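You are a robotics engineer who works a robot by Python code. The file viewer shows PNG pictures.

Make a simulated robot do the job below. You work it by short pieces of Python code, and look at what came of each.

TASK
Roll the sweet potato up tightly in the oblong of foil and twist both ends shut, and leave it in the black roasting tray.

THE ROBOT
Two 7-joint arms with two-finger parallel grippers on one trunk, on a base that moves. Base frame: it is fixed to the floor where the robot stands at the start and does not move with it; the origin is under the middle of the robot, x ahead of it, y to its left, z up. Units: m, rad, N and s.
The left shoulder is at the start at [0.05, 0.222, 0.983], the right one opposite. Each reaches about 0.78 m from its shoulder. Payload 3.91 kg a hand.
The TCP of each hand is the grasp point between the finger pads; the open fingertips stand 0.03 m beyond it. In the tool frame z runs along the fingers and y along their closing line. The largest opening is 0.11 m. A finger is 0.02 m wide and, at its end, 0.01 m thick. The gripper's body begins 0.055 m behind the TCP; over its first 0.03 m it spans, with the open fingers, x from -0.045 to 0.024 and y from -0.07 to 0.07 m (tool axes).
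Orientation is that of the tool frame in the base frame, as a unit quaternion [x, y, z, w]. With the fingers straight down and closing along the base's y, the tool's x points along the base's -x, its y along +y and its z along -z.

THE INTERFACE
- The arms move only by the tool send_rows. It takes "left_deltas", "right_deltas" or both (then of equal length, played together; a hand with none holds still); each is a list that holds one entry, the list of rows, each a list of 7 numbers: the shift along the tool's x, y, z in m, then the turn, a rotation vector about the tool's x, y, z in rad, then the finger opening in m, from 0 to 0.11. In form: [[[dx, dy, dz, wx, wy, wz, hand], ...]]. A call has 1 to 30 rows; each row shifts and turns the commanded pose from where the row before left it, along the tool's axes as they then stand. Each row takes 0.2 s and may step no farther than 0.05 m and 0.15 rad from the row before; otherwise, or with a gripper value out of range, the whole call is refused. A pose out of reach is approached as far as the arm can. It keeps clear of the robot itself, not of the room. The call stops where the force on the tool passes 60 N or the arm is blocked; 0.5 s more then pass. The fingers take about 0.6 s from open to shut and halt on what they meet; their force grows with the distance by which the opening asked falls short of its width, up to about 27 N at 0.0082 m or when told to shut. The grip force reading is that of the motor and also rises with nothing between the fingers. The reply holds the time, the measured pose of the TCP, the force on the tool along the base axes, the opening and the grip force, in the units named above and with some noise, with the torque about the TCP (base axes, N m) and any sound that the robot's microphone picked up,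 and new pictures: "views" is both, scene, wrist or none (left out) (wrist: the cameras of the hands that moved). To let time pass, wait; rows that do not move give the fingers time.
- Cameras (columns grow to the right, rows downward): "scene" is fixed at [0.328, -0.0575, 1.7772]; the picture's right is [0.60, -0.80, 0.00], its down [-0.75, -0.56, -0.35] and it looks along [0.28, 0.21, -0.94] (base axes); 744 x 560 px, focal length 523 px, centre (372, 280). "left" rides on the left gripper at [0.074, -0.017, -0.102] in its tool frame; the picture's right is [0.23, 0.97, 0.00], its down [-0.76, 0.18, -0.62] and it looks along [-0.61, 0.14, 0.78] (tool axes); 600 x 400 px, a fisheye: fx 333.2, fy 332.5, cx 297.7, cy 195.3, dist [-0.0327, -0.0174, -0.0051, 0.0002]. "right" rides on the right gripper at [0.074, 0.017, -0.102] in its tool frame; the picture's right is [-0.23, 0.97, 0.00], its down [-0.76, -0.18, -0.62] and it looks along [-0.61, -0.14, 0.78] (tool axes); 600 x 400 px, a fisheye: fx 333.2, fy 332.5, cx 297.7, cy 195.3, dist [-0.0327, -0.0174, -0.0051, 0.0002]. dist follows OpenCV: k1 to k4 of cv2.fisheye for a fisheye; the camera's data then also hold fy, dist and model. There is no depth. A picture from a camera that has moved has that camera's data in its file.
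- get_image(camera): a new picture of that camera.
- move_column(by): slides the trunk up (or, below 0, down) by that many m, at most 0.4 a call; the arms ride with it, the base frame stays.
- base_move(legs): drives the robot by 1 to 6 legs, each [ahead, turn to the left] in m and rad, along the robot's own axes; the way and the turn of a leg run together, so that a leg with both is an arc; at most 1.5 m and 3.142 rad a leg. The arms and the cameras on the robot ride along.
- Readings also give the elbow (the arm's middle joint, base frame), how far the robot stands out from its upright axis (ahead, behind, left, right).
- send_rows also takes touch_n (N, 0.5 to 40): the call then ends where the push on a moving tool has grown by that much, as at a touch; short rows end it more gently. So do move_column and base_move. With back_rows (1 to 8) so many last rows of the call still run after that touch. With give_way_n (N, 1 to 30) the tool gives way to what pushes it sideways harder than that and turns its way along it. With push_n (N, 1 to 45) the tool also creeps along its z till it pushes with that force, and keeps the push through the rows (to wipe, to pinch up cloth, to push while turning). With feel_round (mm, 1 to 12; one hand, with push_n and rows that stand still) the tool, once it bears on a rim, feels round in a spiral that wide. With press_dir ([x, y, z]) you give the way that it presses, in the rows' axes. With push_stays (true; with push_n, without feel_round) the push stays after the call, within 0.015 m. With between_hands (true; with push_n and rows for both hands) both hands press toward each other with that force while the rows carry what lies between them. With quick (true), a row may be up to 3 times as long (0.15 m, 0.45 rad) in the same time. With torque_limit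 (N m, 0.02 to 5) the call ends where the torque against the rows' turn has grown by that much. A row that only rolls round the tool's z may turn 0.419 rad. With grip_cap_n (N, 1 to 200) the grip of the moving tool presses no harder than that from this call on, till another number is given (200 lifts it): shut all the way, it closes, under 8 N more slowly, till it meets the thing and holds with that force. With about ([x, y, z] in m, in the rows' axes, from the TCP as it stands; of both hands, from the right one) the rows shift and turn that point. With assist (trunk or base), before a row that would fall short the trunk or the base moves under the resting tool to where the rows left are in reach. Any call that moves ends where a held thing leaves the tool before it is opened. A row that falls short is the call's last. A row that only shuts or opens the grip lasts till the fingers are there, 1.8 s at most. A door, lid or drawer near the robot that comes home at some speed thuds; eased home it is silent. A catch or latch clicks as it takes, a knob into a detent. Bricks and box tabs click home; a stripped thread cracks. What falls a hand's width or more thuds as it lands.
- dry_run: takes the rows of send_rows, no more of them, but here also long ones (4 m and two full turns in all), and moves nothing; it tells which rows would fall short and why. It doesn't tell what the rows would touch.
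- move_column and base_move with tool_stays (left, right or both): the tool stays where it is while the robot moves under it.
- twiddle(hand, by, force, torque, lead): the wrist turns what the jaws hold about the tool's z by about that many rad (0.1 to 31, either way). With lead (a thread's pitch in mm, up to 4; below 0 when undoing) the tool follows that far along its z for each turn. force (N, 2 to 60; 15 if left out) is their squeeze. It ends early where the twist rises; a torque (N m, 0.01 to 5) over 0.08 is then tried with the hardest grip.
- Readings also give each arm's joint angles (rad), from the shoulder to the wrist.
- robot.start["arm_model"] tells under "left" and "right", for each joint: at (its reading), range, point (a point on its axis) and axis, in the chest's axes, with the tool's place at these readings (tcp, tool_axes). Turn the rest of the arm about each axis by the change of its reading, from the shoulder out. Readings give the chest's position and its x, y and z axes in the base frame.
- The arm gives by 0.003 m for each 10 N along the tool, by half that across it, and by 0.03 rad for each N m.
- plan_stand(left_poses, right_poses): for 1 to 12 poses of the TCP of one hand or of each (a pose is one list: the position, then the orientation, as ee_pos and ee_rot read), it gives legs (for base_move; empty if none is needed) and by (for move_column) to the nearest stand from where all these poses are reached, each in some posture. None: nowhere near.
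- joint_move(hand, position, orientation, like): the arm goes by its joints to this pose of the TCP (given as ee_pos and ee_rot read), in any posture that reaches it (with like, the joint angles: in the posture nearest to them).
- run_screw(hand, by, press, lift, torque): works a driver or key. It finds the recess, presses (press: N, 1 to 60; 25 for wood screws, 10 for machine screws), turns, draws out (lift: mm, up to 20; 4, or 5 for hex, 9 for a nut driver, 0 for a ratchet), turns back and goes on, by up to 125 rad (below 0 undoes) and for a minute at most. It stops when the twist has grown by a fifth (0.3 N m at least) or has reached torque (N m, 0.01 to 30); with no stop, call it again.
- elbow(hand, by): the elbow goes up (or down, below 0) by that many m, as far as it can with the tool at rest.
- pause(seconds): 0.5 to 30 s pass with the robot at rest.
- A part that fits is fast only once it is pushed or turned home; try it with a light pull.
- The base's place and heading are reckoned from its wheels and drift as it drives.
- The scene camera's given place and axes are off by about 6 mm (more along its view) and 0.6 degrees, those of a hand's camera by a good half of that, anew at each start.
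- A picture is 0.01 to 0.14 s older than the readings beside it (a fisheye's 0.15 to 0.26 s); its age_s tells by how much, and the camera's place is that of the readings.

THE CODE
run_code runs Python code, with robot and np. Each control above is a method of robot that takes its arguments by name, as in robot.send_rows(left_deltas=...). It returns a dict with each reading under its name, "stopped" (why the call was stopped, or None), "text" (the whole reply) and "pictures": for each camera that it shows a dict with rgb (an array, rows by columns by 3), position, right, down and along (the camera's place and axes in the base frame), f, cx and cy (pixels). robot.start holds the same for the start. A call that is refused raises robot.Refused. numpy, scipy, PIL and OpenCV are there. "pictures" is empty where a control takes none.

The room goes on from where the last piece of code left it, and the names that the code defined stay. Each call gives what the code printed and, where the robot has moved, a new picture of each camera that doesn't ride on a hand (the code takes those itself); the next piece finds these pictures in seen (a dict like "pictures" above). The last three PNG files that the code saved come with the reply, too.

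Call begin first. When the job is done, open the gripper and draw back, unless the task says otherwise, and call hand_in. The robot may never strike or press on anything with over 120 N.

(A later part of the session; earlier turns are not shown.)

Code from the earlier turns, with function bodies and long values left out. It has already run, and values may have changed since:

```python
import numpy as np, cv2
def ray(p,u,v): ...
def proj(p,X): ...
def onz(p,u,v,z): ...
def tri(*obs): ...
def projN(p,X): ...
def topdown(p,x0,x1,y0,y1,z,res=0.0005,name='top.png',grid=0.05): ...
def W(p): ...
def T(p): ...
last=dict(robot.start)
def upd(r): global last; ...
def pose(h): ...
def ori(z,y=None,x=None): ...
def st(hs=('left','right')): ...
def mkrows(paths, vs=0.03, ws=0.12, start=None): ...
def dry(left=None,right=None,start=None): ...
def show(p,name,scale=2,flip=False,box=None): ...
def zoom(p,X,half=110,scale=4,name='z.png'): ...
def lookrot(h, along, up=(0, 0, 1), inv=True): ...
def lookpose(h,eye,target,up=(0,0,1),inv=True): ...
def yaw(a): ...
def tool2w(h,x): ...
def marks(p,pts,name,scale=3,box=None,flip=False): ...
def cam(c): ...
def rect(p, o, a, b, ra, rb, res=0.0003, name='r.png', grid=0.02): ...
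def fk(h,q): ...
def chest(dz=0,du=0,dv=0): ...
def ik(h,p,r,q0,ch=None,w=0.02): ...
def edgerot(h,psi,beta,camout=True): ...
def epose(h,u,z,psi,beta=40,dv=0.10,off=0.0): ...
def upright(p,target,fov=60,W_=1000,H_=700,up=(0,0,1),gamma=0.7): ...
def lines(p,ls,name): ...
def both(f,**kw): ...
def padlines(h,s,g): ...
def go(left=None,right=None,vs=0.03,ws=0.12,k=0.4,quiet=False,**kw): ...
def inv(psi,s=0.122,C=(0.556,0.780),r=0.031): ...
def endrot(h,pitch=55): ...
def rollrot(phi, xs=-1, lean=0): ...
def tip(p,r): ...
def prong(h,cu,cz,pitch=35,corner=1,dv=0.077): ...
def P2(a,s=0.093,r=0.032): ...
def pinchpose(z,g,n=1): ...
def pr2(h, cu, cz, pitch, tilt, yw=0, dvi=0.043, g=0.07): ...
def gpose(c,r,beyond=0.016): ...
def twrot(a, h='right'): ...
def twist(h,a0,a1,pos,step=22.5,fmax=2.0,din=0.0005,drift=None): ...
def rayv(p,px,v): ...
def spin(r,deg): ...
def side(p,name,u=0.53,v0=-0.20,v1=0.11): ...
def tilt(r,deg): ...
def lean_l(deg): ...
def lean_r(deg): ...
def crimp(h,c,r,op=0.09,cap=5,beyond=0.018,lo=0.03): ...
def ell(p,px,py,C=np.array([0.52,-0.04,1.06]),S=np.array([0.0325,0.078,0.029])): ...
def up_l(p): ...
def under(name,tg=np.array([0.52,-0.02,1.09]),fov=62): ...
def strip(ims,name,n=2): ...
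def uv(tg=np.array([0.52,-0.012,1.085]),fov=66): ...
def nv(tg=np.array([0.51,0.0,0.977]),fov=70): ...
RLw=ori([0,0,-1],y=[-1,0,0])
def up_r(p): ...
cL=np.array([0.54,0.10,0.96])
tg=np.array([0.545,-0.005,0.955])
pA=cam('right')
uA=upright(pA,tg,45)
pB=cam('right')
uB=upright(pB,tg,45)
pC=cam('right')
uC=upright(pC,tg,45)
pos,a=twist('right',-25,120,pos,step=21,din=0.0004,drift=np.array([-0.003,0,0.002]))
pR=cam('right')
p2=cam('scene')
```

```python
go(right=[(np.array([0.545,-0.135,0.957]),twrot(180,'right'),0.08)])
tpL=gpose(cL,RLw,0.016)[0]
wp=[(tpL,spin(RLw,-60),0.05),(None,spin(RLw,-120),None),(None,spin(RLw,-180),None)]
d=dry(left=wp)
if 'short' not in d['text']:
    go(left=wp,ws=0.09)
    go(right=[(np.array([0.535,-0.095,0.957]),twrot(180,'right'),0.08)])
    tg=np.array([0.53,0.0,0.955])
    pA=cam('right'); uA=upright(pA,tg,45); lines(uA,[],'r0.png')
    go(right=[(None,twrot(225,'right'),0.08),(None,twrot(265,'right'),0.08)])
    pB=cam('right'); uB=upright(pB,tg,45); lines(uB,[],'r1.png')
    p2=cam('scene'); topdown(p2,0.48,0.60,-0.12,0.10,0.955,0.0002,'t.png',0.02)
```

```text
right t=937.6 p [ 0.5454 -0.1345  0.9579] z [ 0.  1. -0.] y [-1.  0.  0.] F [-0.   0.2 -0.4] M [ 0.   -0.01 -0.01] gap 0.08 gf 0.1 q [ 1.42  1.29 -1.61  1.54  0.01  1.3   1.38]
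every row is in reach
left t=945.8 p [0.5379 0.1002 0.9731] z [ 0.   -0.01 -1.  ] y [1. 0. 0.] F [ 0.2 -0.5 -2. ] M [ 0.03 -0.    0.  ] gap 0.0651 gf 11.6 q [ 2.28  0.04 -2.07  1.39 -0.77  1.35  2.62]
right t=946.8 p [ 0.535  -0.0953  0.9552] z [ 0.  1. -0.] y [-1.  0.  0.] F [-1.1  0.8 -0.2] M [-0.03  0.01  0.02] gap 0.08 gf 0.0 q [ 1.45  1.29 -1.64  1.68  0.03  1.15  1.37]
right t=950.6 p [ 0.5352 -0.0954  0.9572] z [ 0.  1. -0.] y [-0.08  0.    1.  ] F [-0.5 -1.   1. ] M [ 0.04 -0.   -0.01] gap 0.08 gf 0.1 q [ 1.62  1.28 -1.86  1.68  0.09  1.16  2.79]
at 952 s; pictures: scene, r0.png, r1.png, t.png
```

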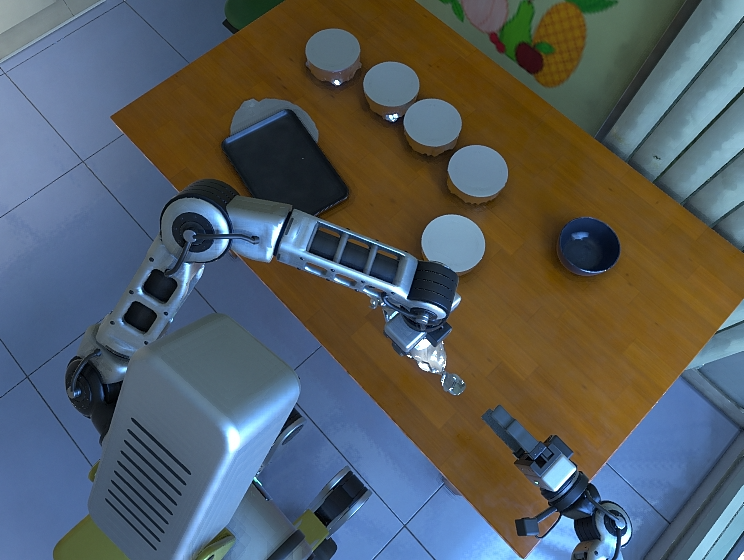

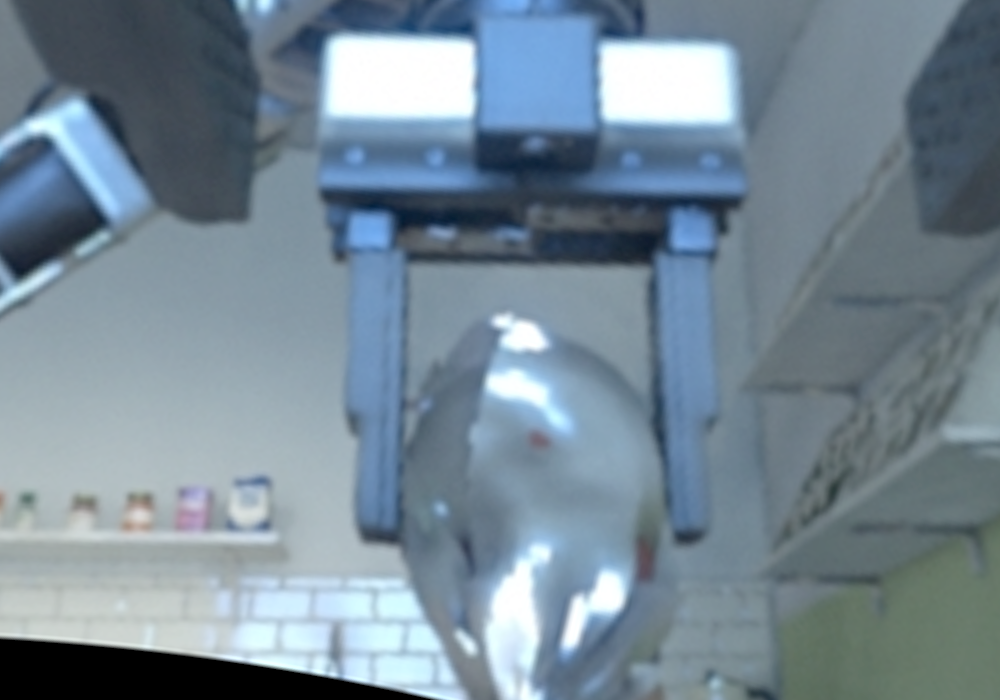

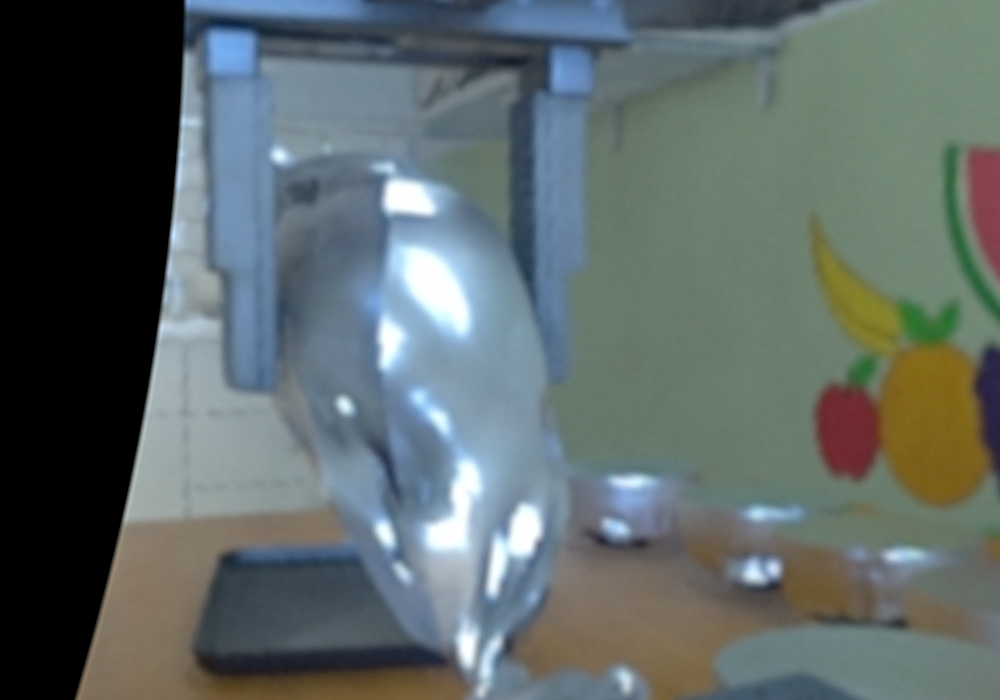

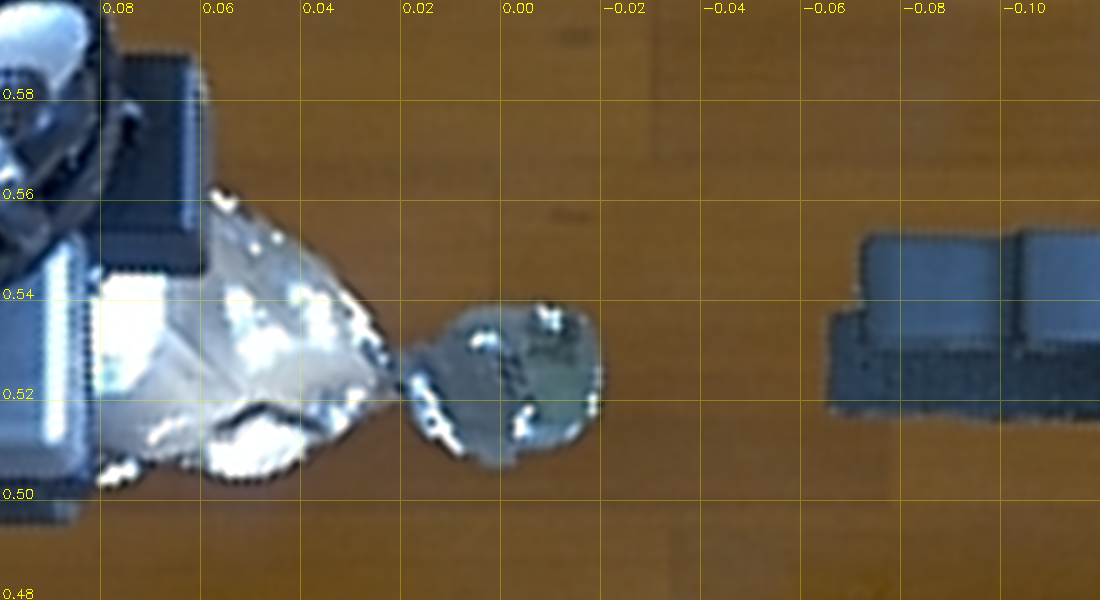

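```python
go(left=[(None,None,0.05,4)],grip_cap_n=22)
L33=lean_l(33)
go(left=[(gpose(cL,L33,0.016)[0],L33,0.05,12)],vs=0.02)
tg=np.array([0.53,0.0,0.955])
pB=cam('right'); uB=upright(pB,tg,45); lines(uB,[],'r1.png')
go(right=[(None,twrot(225,'right'),0.08),(None,twrot(180,'right'),0.08)])
pA=cam('right'); uA=upright(pA,tg,45); lines(uA,[],'r0.png')
p2=cam('scene'); topdown(p2,0.48,0.60,-0.12,0.10,0.955,0.0002,'t.png',0.02)
```

```text
left t=954.2 p [0.5382 0.1003 0.9736] z [ 0. -0. -1.] y [1. 0. 0.] F [ 0.7  1.6 -2.9] M [-0.04 -0.02 -0.02] gap 0.065 gf 21.2 q [ 2.27  0.04 -2.07  1.4  -0.78  1.34  2.62]
left t=957.2 p [0.54   0.1053 0.9707] z [ 0.   -0.54 -0.84] y [1. 0. 0.] F [-0.2  0.5 -2.3] M [ 0.02 -0.03  0.  ] gap 0.065 gf 21.2 q [ 2.13  0.43 -1.96  1.67 -0.75  0.91  2.51]
right t=961.1 p [ 0.5342 -0.0956  0.9567] z [-0.  1. -0.] y [-1. -0.  0.] F [-0.3 -0.9 -0.2] M [ 0.01 -0.02 -0.01] gap 0.08 gf 0.0 q [ 1.46  1.28 -1.67  1.68  0.03  1.16  1.36]
at 962 s; pictures: scene, r1.png, r0.png, t.png
```

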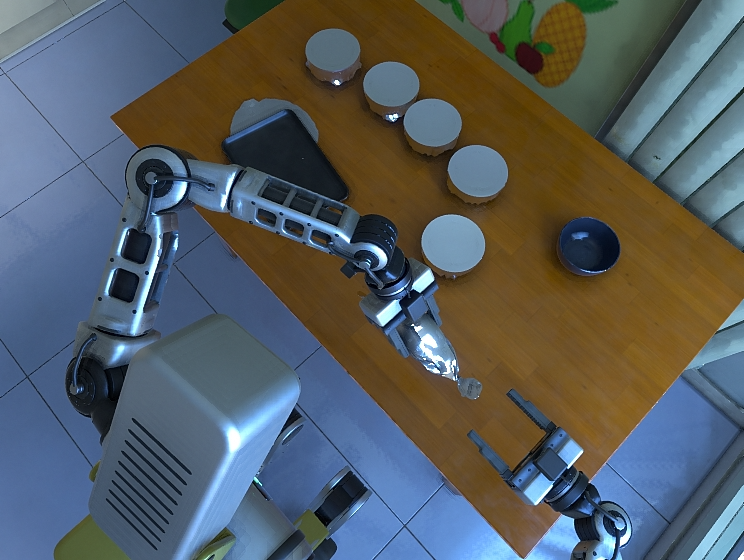

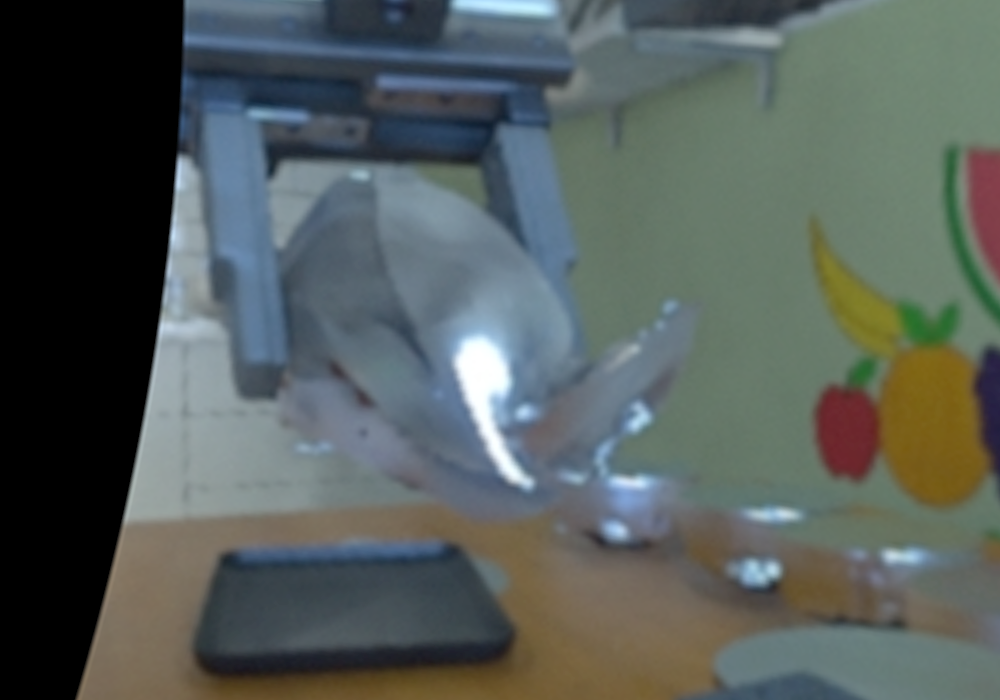

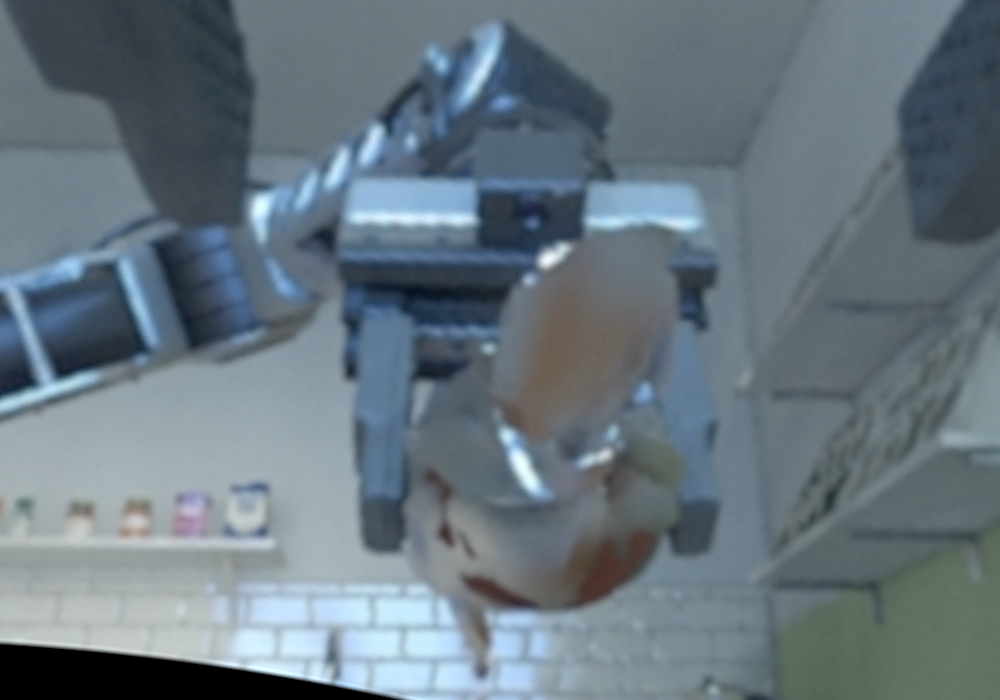

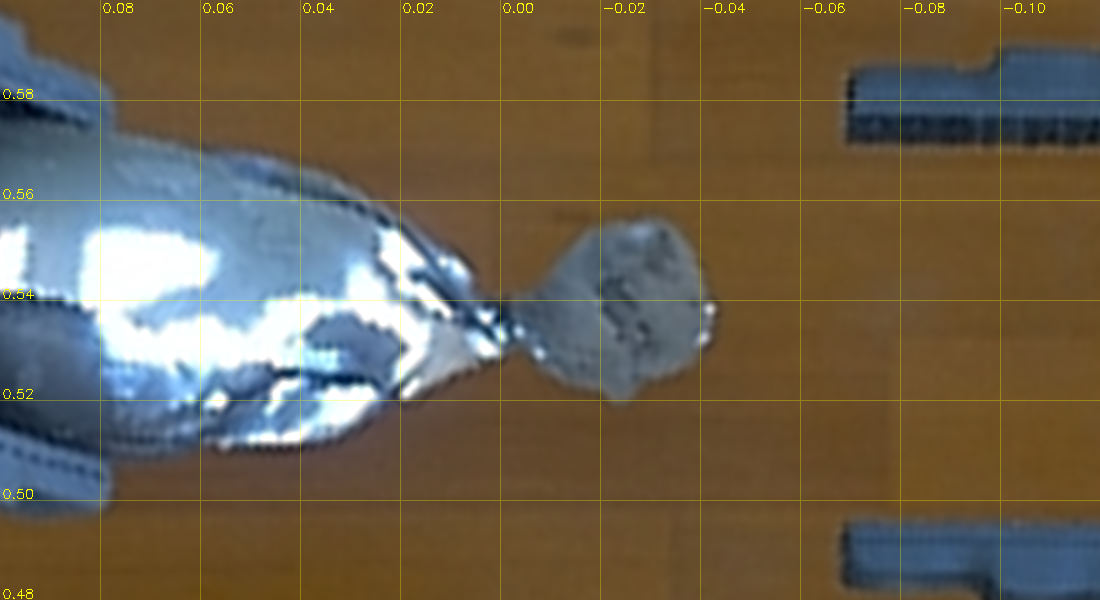

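```python
def sp(u,v,z=0.955): 
    q=np.ravel(proj(p2,np.array([u,v,z]))); return (p2,float(q[0]),float(q[1]))
print('neck',tri((uB,560,478),(uA,570,445)), tri((uB,560,478),(uA,570,445),sp(0.534,-0.002)))
print('mid',tri((uB,615,385),(uA,590,335)), tri((uB,615,385),(uA,590,335),sp(0.538,-0.022)))
print('tip',tri((uB,688,310),(uA,650,230)))
go(right=[(None,twrot(215,'right'),0.08),(None,twrot(245,'right'),0.08)])
pC=cam('right'); uC=upright(pC,tg,45); lines(uC,[],'r2.png')
```

```text
neck (array([ 0.5394, -0.0077,  0.9348]), [array([ 9., -6.]), array([-9.1,  6.6])]) (array([ 0.54  , -0.0028,  0.935 ]), [array([  0.4, -11.3]), array([-8.5, 14. ]), array([ 1., -0.])])
mid (array([ 0.543 , -0.0187,  0.9503]), [array([ 2.1, -1.4]), array([-2. ,  1.6])]) (array([ 0.5411, -0.0221,  0.9496]), [array([0.5, 5.1]), array([-11.7,  -2.2]), array([ 0.8, -0.8])])
tip (array([ 0.5507, -0.0297,  0.9627]), [array([ 6.5, -4. ]), array([-5.9,  4.8])])
right t=965.0 p [ 0.5345 -0.0961  0.9555] z [-0.  1.  0.] y [-0.42 -0.    0.91] F [ 0.1  0.3 -0.3] M [ 0.03 -0.01  0.01] gap 0.08 gf 0.1 q [ 1.55  1.28 -1.78  1.68  0.07  1.16  2.46]
at 965 s; pictures: scene, r2.png
```

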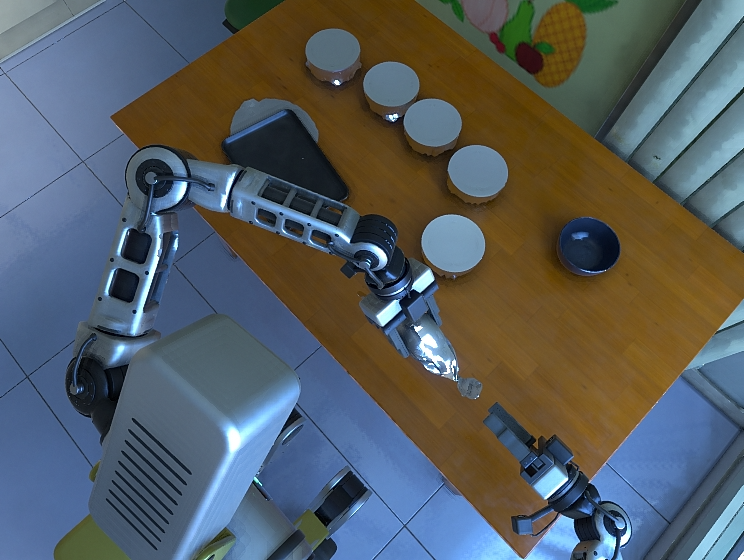

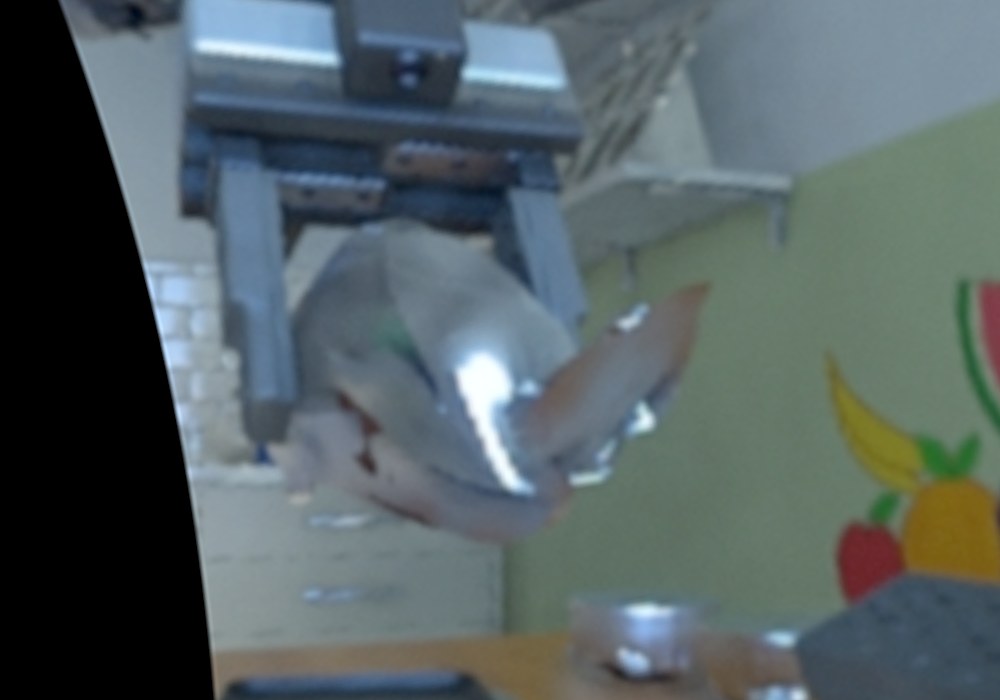

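```python
pos=np.array([0.540,-0.050,0.944])
go(right=[(np.array([0.540,-0.095,0.946]),twrot(260,'right'),0.08),(pos,None,0.08,6),(None,None,0.03,4),(pos+np.array([0,0,-0.004]),None,0.012,4),(None,None,0.0,3),(None,None,0.0,3)],grip_cap_n=25)
pos=pos+np.array([0,0,-0.004])
pR=cam('right'); lines(upright(pR,np.array([0.54,0.02,0.945]),55),[],'r0.png')
p2=cam('scene'); topdown(p2,0.48,0.60,-0.12,0.10,0.945,0.0002,'t.png',0.02)
```

```text
right t=975.7 p [ 0.5393 -0.0496  0.9417] z [-0.  1.  0.] y [-0.17 -0.    0.98] F [-1.1 -0.2  0.5] M [-0.01 -0.    0.01] gap 0.0022 gf 7.5 q [ 1.5   1.19 -1.78  1.72  0.1   1.03  2.64]
at 976 s; pictures: scene, r0.png, t.png
```

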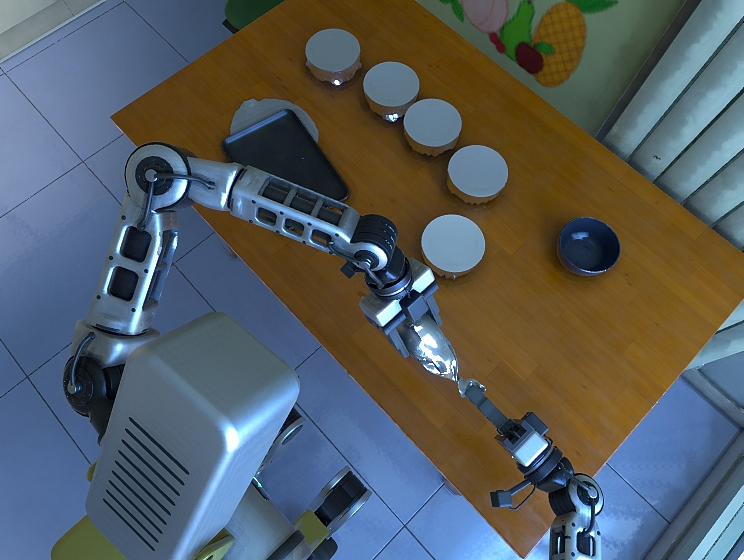

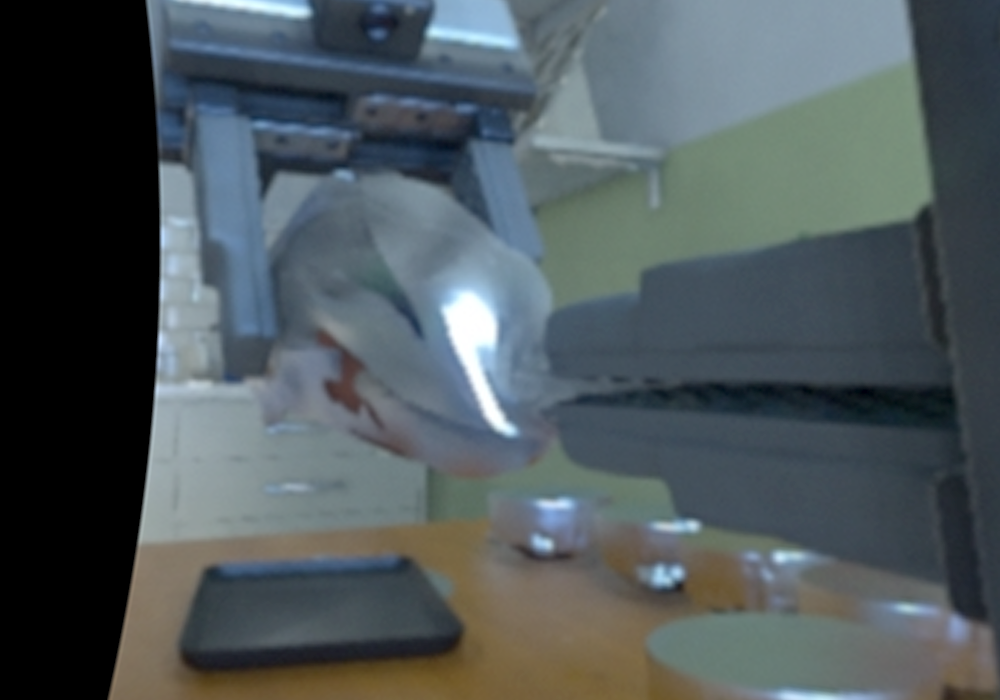

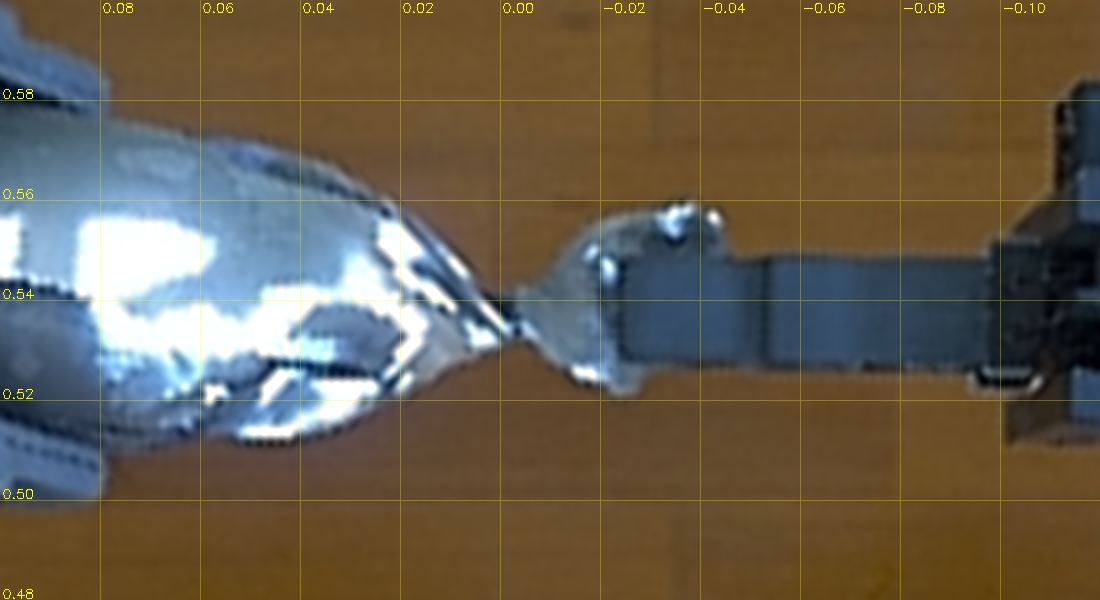

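```python
def tw2(a0,a1,pos,n,d):
    for i in range(1,n+1):
        a=a0+(a1-a0)*i/n; pos=pos+np.array(d)/n
        go(right=[(pos,twrot(a,'right'),0.0,4)],quiet=True)
        F=T(np.array(last['right_force'])); print(round(a),pos.round(4),F.round(1),last['right_finger_gap'])
        if abs(F[1])>3: print('pull high'); break
    return pos,a
pos,a=tw2(260,180,pos,4,[0,0.002,-0.002])
pR=cam('right'); lines(upright(pR,np.array([0.54,0.03,0.945]),50),[],'r0.png')
p2=cam('scene'); topdown(p2,0.48,0.60,-0.12,0.10,0.945,0.0002,'t.png',0.02)
```

```text
240 [ 0.54   -0.0495  0.9395] [ 0.8 -0.3 -0.2] 0.0022
220 [ 0.54  -0.049  0.939] [-0.1  0.9  0.2] 0.0022
200 [ 0.54   -0.0485  0.9385] [-0.6 -0.1  0.1] 0.0022
180 [ 0.54  -0.048  0.938] [-0.4  0.1 -0.5] 0.0021
at 981 s; pictures: scene, r0.png, t.png
```

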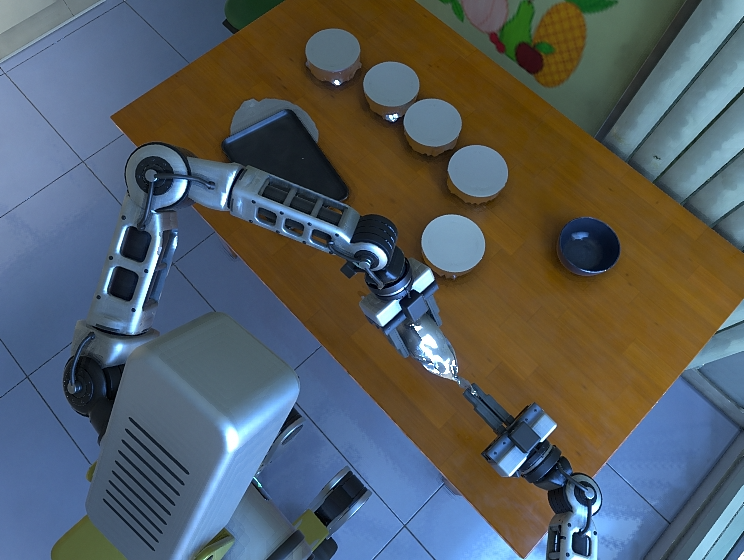

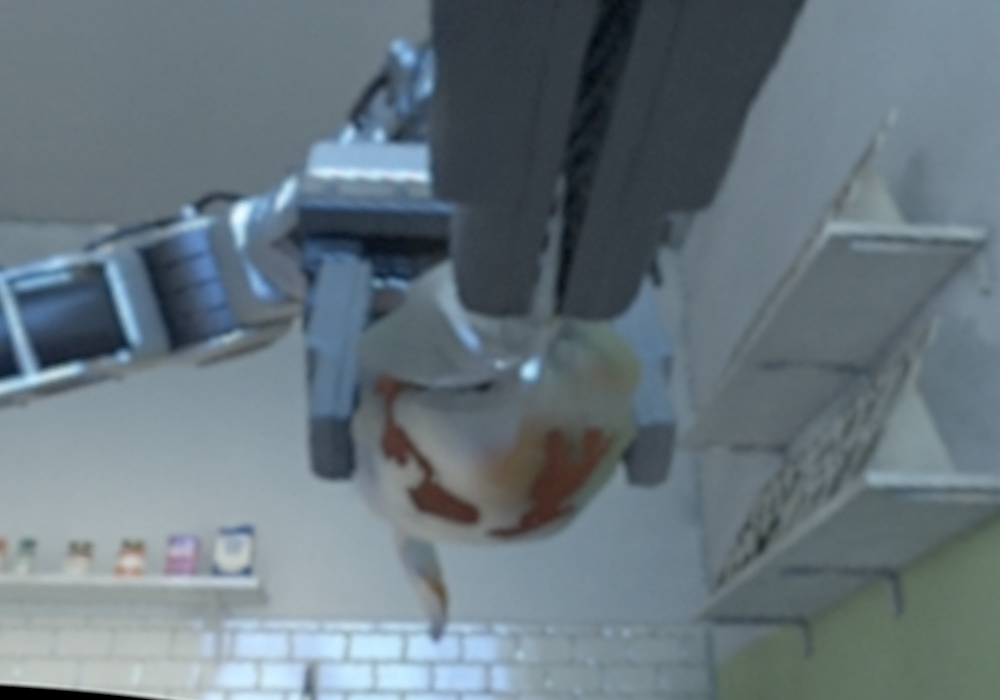

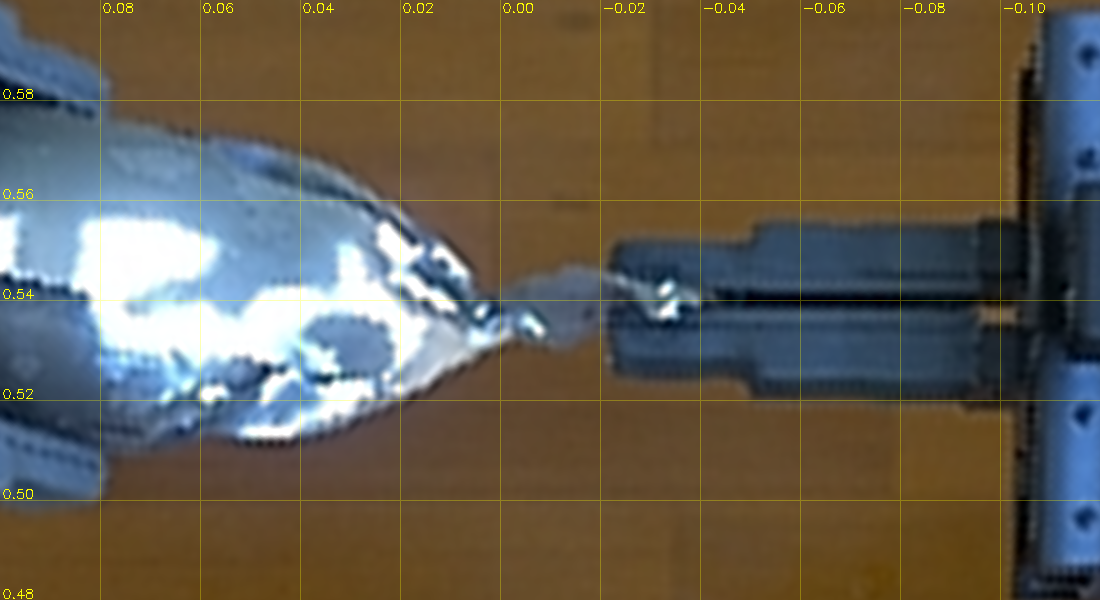

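```python
def bv(tg=np.array([0.54,0.04,0.935]),fov=32):
    return upright(cam('right'),tg,fov,W_=500,H_=420)['rgb']
ims=[bv()]
for d in [[0,0.002,-0.005],[0,0.005,-0.010],[0,0.009,-0.010],[0,0.013,-0.008],[0,0.008,-0.002]]:
    go(right=[(pos+np.array(d),None,0.0,4),(None,None,0.0,2)],quiet=True); print(d,T(np.array(last['right_force'])).round(1)); ims.append(bv())
strip(ims,'r.png',3)
p2=cam('scene'); topdown(p2,0.48,0.60,-0.12,0.10,0.945,0.0002,'t.png',0.02)
```

```text
[0, 0.002, -0.005] [-0.2  0.2  0.4]
[0, 0.005, -0.01] [ 0.2 -0.2  1.4]
[0, 0.009, -0.01] [-0.9 -0.2  0.5]
[0, 0.013, -0.008] [0.1 0.5 0.2]
[0, 0.008, -0.002] [ 0.1  0.  -0.3]
at 988 s; pictures: scene, r.png, t.png
```

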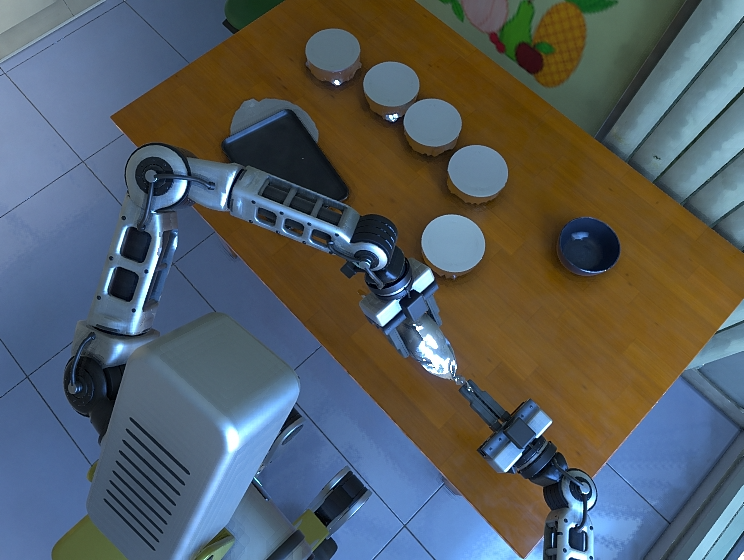

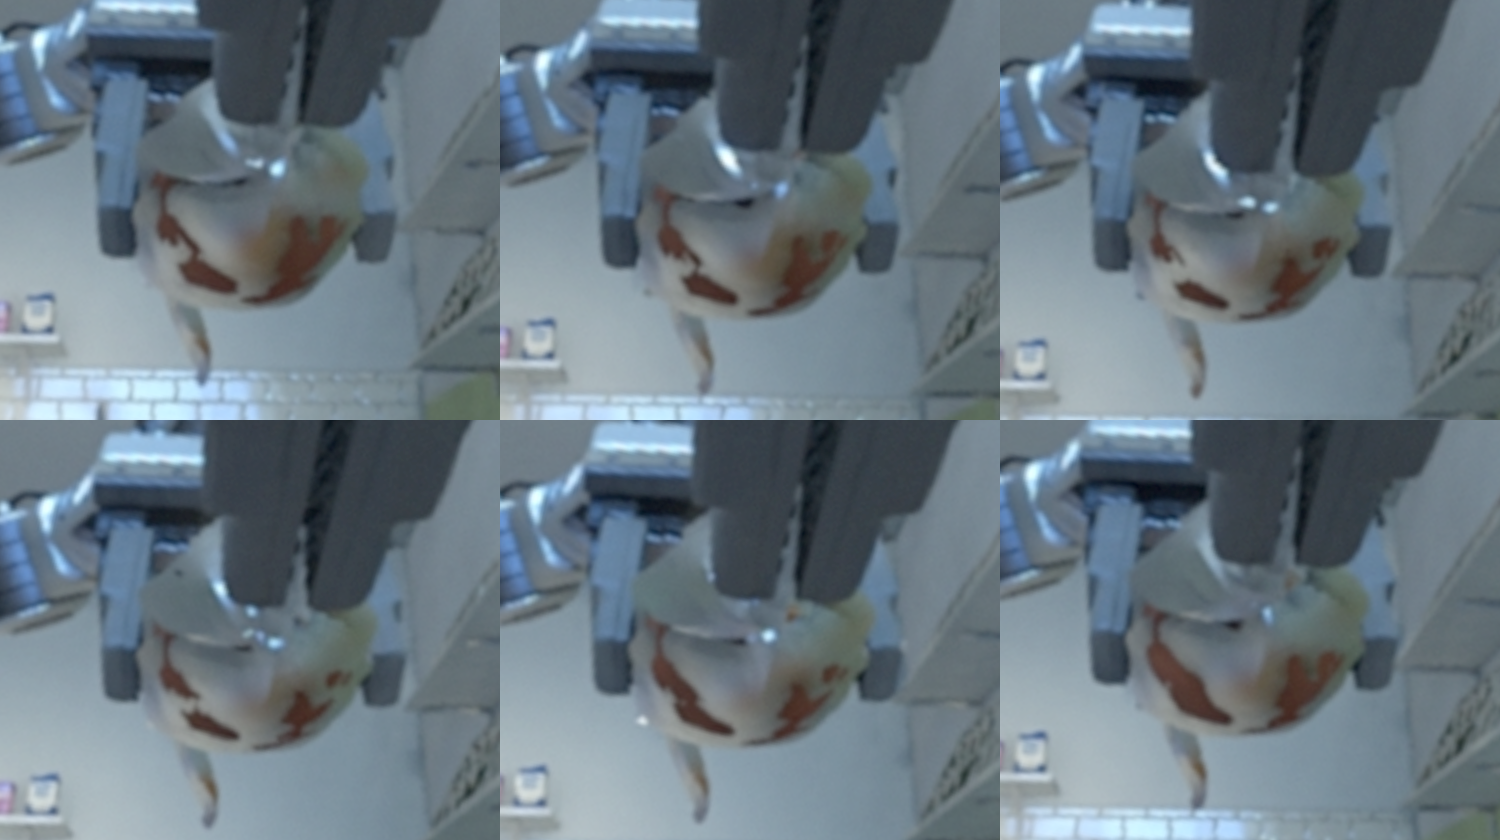

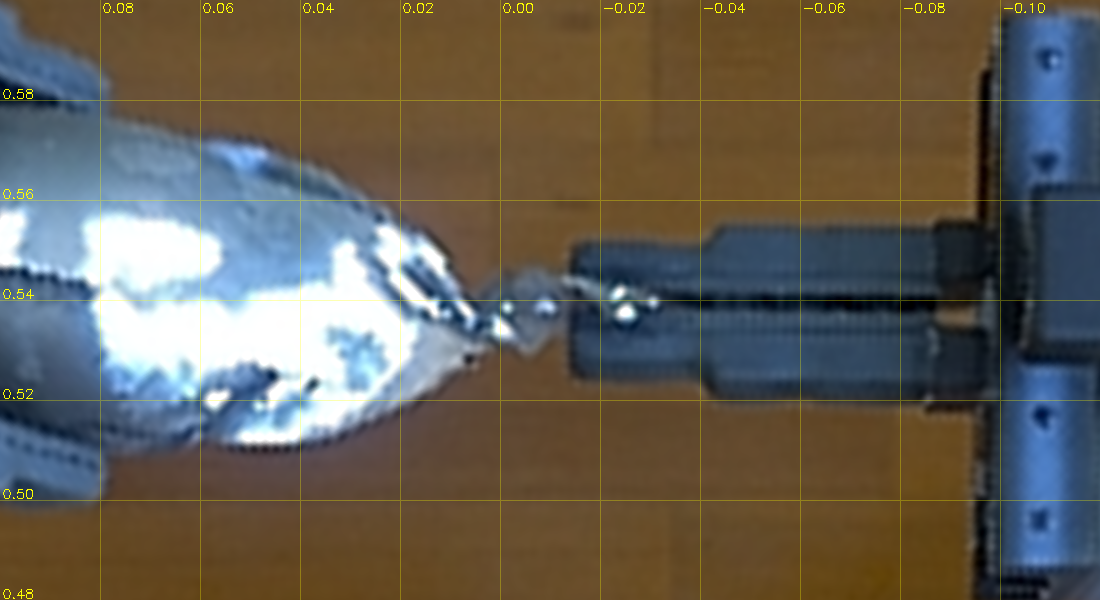

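```python
ims=[]
for d in [[0,0.003,-0.008],[0,0.000,-0.008],[0,-0.002,-0.010],[0,0.000,-0.016],[0,0.003,-0.022],[0,0.001,-0.008]]:
    go(right=[(pos+np.array(d),None,0.0,4),(None,None,0.0,3)],quiet=True)
    F=T(np.array(last['right_force'])); print(d,F.round(1)); ims.append(bv())
    if np.linalg.norm(F)>3: break
strip(ims,'r.png',3)
p2=cam('scene'); topdown(p2,0.48,0.60,-0.12,0.10,0.945,0.0002,'t.png',0.02)
```

```text
[0, 0.003, -0.008] [0.7 0.  0.8]
[0, 0.0, -0.008] [0.  0.3 0.4]
[0, -0.002, -0.01] [0.  1.  0.7]
[0, 0.0, -0.016] [-0.2  0.9  0.6]
[0, 0.003, -0.022] [-0.6  0.9  0.9]
[0, 0.001, -0.008] [ 0.5 -0.2  0.1]
at 999 s; pictures: scene, r.png, t.png
```

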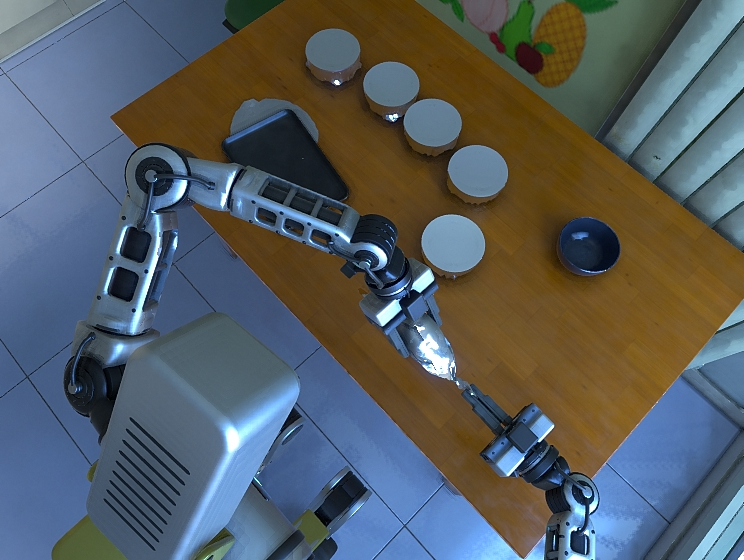

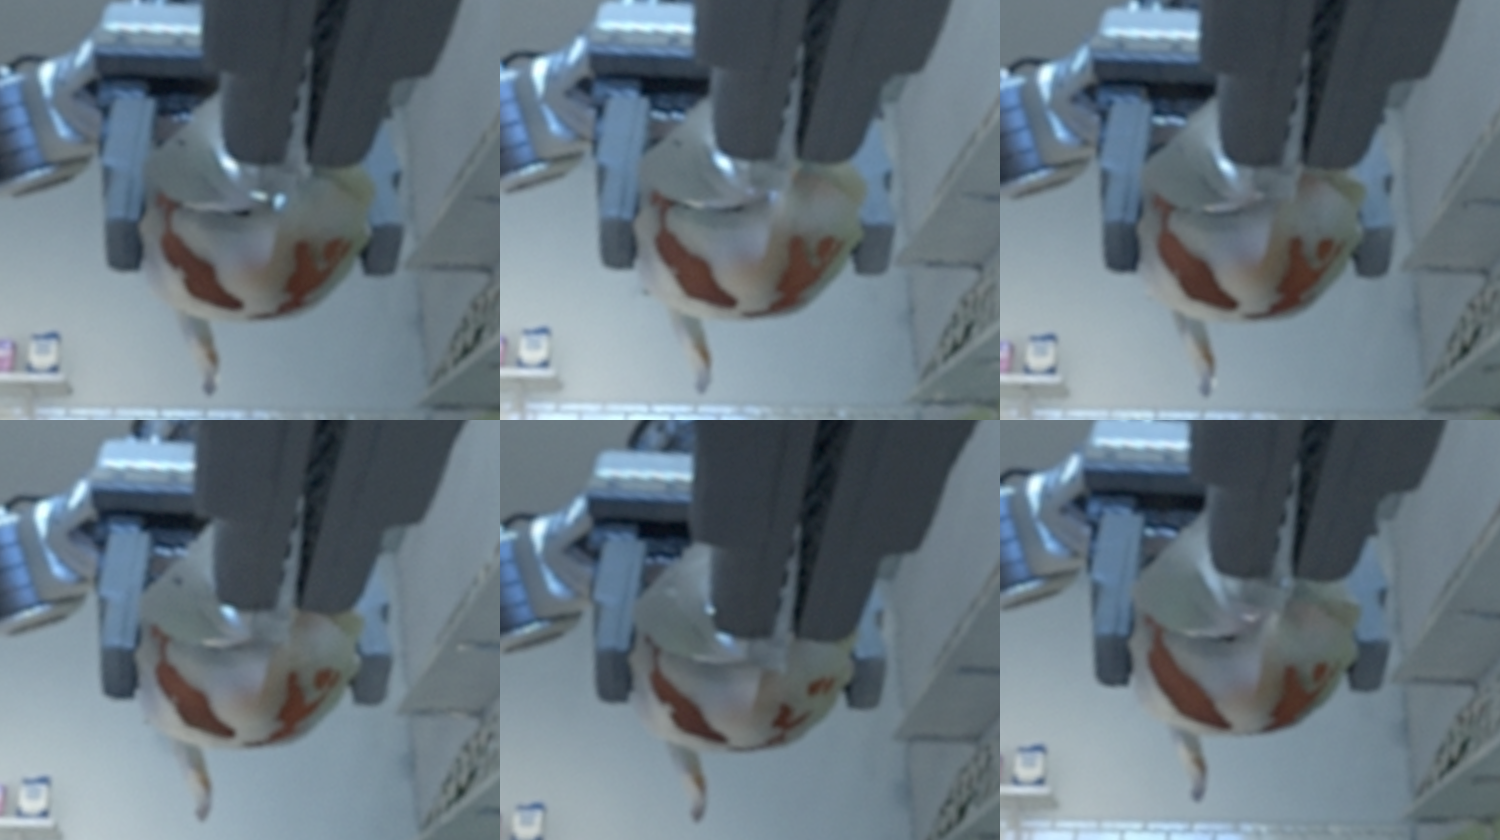

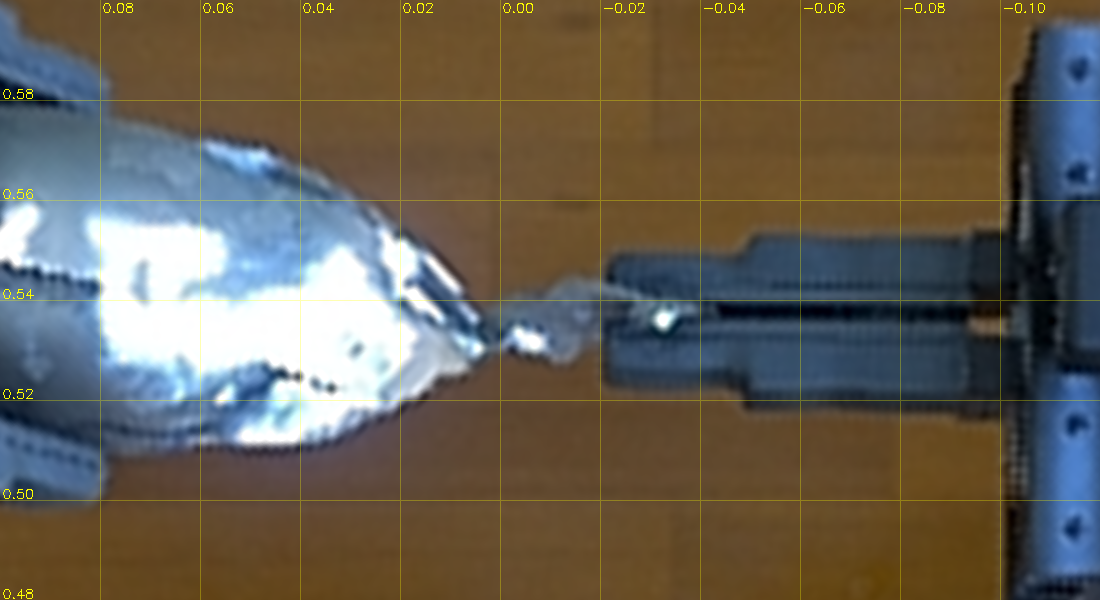

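```python
pos=pos+np.array([-0.001,0.002,-0.004])
pos,a=tw2(180,60,pos,6,[0,0.003,0.0])
go(right=[(None,None,0.07,6),(np.array([0.539,-0.10,0.935]),None,0.07,5)])
pR=cam('right'); lines(upright(pR,np.array([0.54,0.02,0.94]),45),[],'r0.png')
p2=cam('scene'); topdown(p2,0.48,0.60,-0.12,0.10,0.935,0.0002,'t.png',0.02)
st()
```

```text
160 [ 0.539  -0.0455  0.934 ] [-0.8  0.4 -0.8] 0.0021
140 [ 0.539 -0.045  0.934] [0.1 0.6 0.1] 0.0021
120 [ 0.539  -0.0445  0.934 ] [0.  0.5 0.1] 0.0021
100 [ 0.539 -0.044  0.934] [-0.5 -0.2  0. ] 0.0021
80 [ 0.539  -0.0435  0.934 ] [-0.1 -0.1  0.1] 0.0021
60 [ 0.539 -0.043  0.934] [-0.2 -0.1  1. ] 0.0021
right t=1010.4 p [ 0.5389 -0.0993  0.935 ] z [-0.  1. -0.] y [ 0.5  -0.   -0.86] F [-0.2 -0.   0.1] M [ 0.02 -0.02  0.02] gap 0.0702 gf 0.0 q [ 0.94  1.23 -1.1   1.62 -0.16  1.2  -0.65]
left t=1010.4 p [0.5401 0.1055 0.971 ] z [ 0.   -0.54 -0.84] y [ 1.  0. -0.] F [-1.1 -0.1 -2.6] M [0.1  0.02 0.  ] gap 0.0648 gf 21.4 q [ 2.12  0.43 -1.97  1.68 -0.76  0.9   2.51]
right t=1010.4 p [ 0.5389 -0.0993  0.935 ] z [-0.  1. -0.] y [ 0.5  -0.   -0.86] F [-0.2 -0.   0.1] M [ 0.02 -0.02  0.02] gap 0.0702 gf 0.0 q [ 0.94  1.23 -1.1   1.62 -0.16  1.2  -0.65]
at 1010 s; pictures: scene, r0.png, t.png
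```

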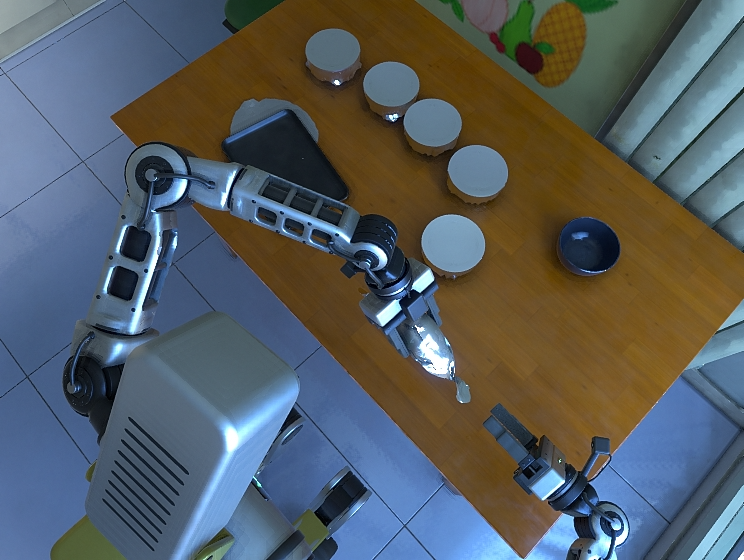

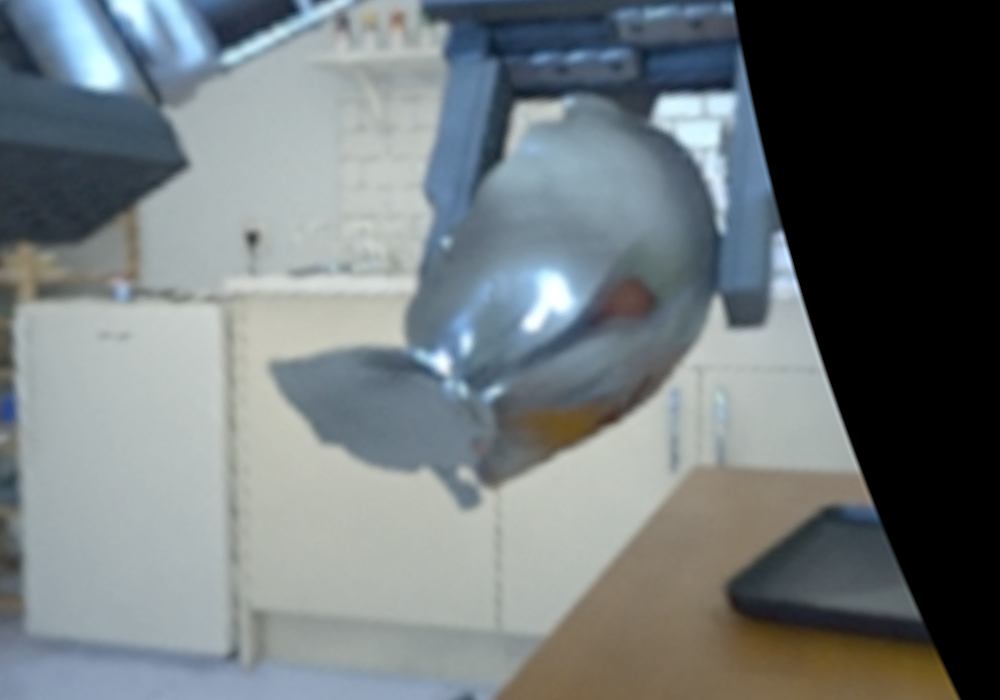

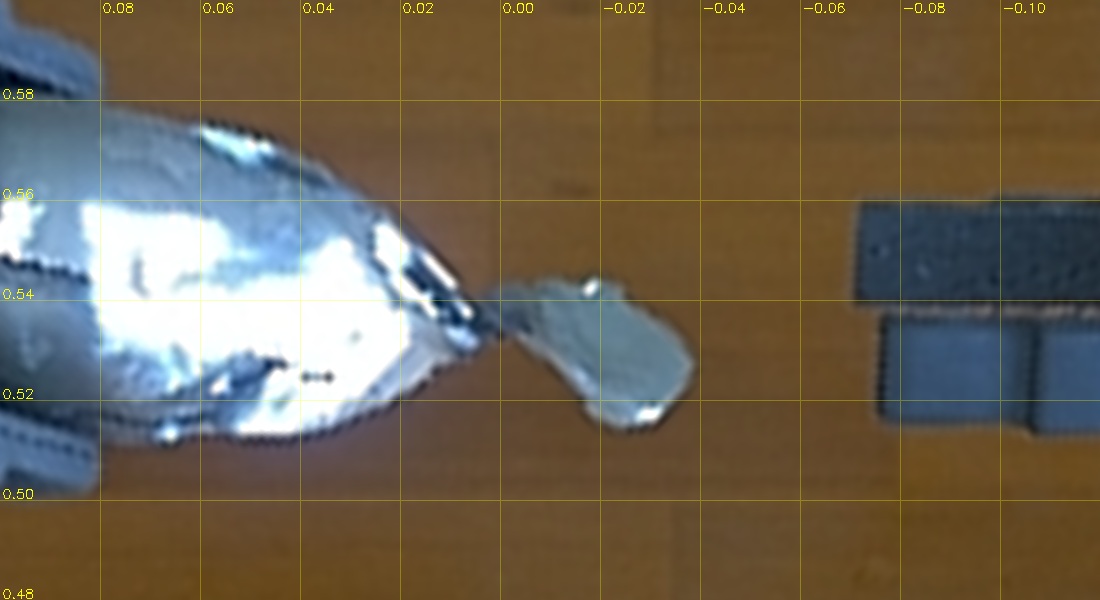

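```python
L45=lean_l(45)
go(right=[(np.array([0.52,-0.16,0.93]),twrot(30,'right'),0.10),(np.array([0.50,-0.20,0.88]),twrot(0,'right'),0.10)])
c6=np.array([0.54,0.10,0.82])
go(left=[(gpose(c6,L45,0.016)[0],L45,0.05,16)],vs=0.02)
pR=cam('right'); lines(upright(pR,np.array([0.54,0.06,0.80]),45),[],'r0.png')
pL=cam('left'); show(pL,'l.png')
p2=cam('scene'); topdown(p2,0.46,0.62,-0.08,0.24,0.82,0.0003,'t.png',0.02)
```

```text
right t=1012.8 p [ 0.5009 -0.2012  0.8799] z [0.01 1.   0.  ] y [ 1.   -0.01  0.01] F [ 0.2 -0.5 -0.1] M [ 0.02  0.02 -0.02] gap 0.1005 gf 0.1 q [ 0.64  1.35 -0.94  1.44 -0.12  1.5  -1.88]
left t=1016.4 p [0.5391 0.1105 0.8294] z [ 0.   -0.71 -0.71] y [ 1.  0. -0.] F [-0.6 -0.3 -2.3] M [ 0.07  0.   -0.02] gap 0.0648 gf 21.4 q [ 1.76  0.53 -2.02  1.75 -0.86  0.54  2.29]
at 1017 s; pictures: scene, r0.png, l.png, t.png
```

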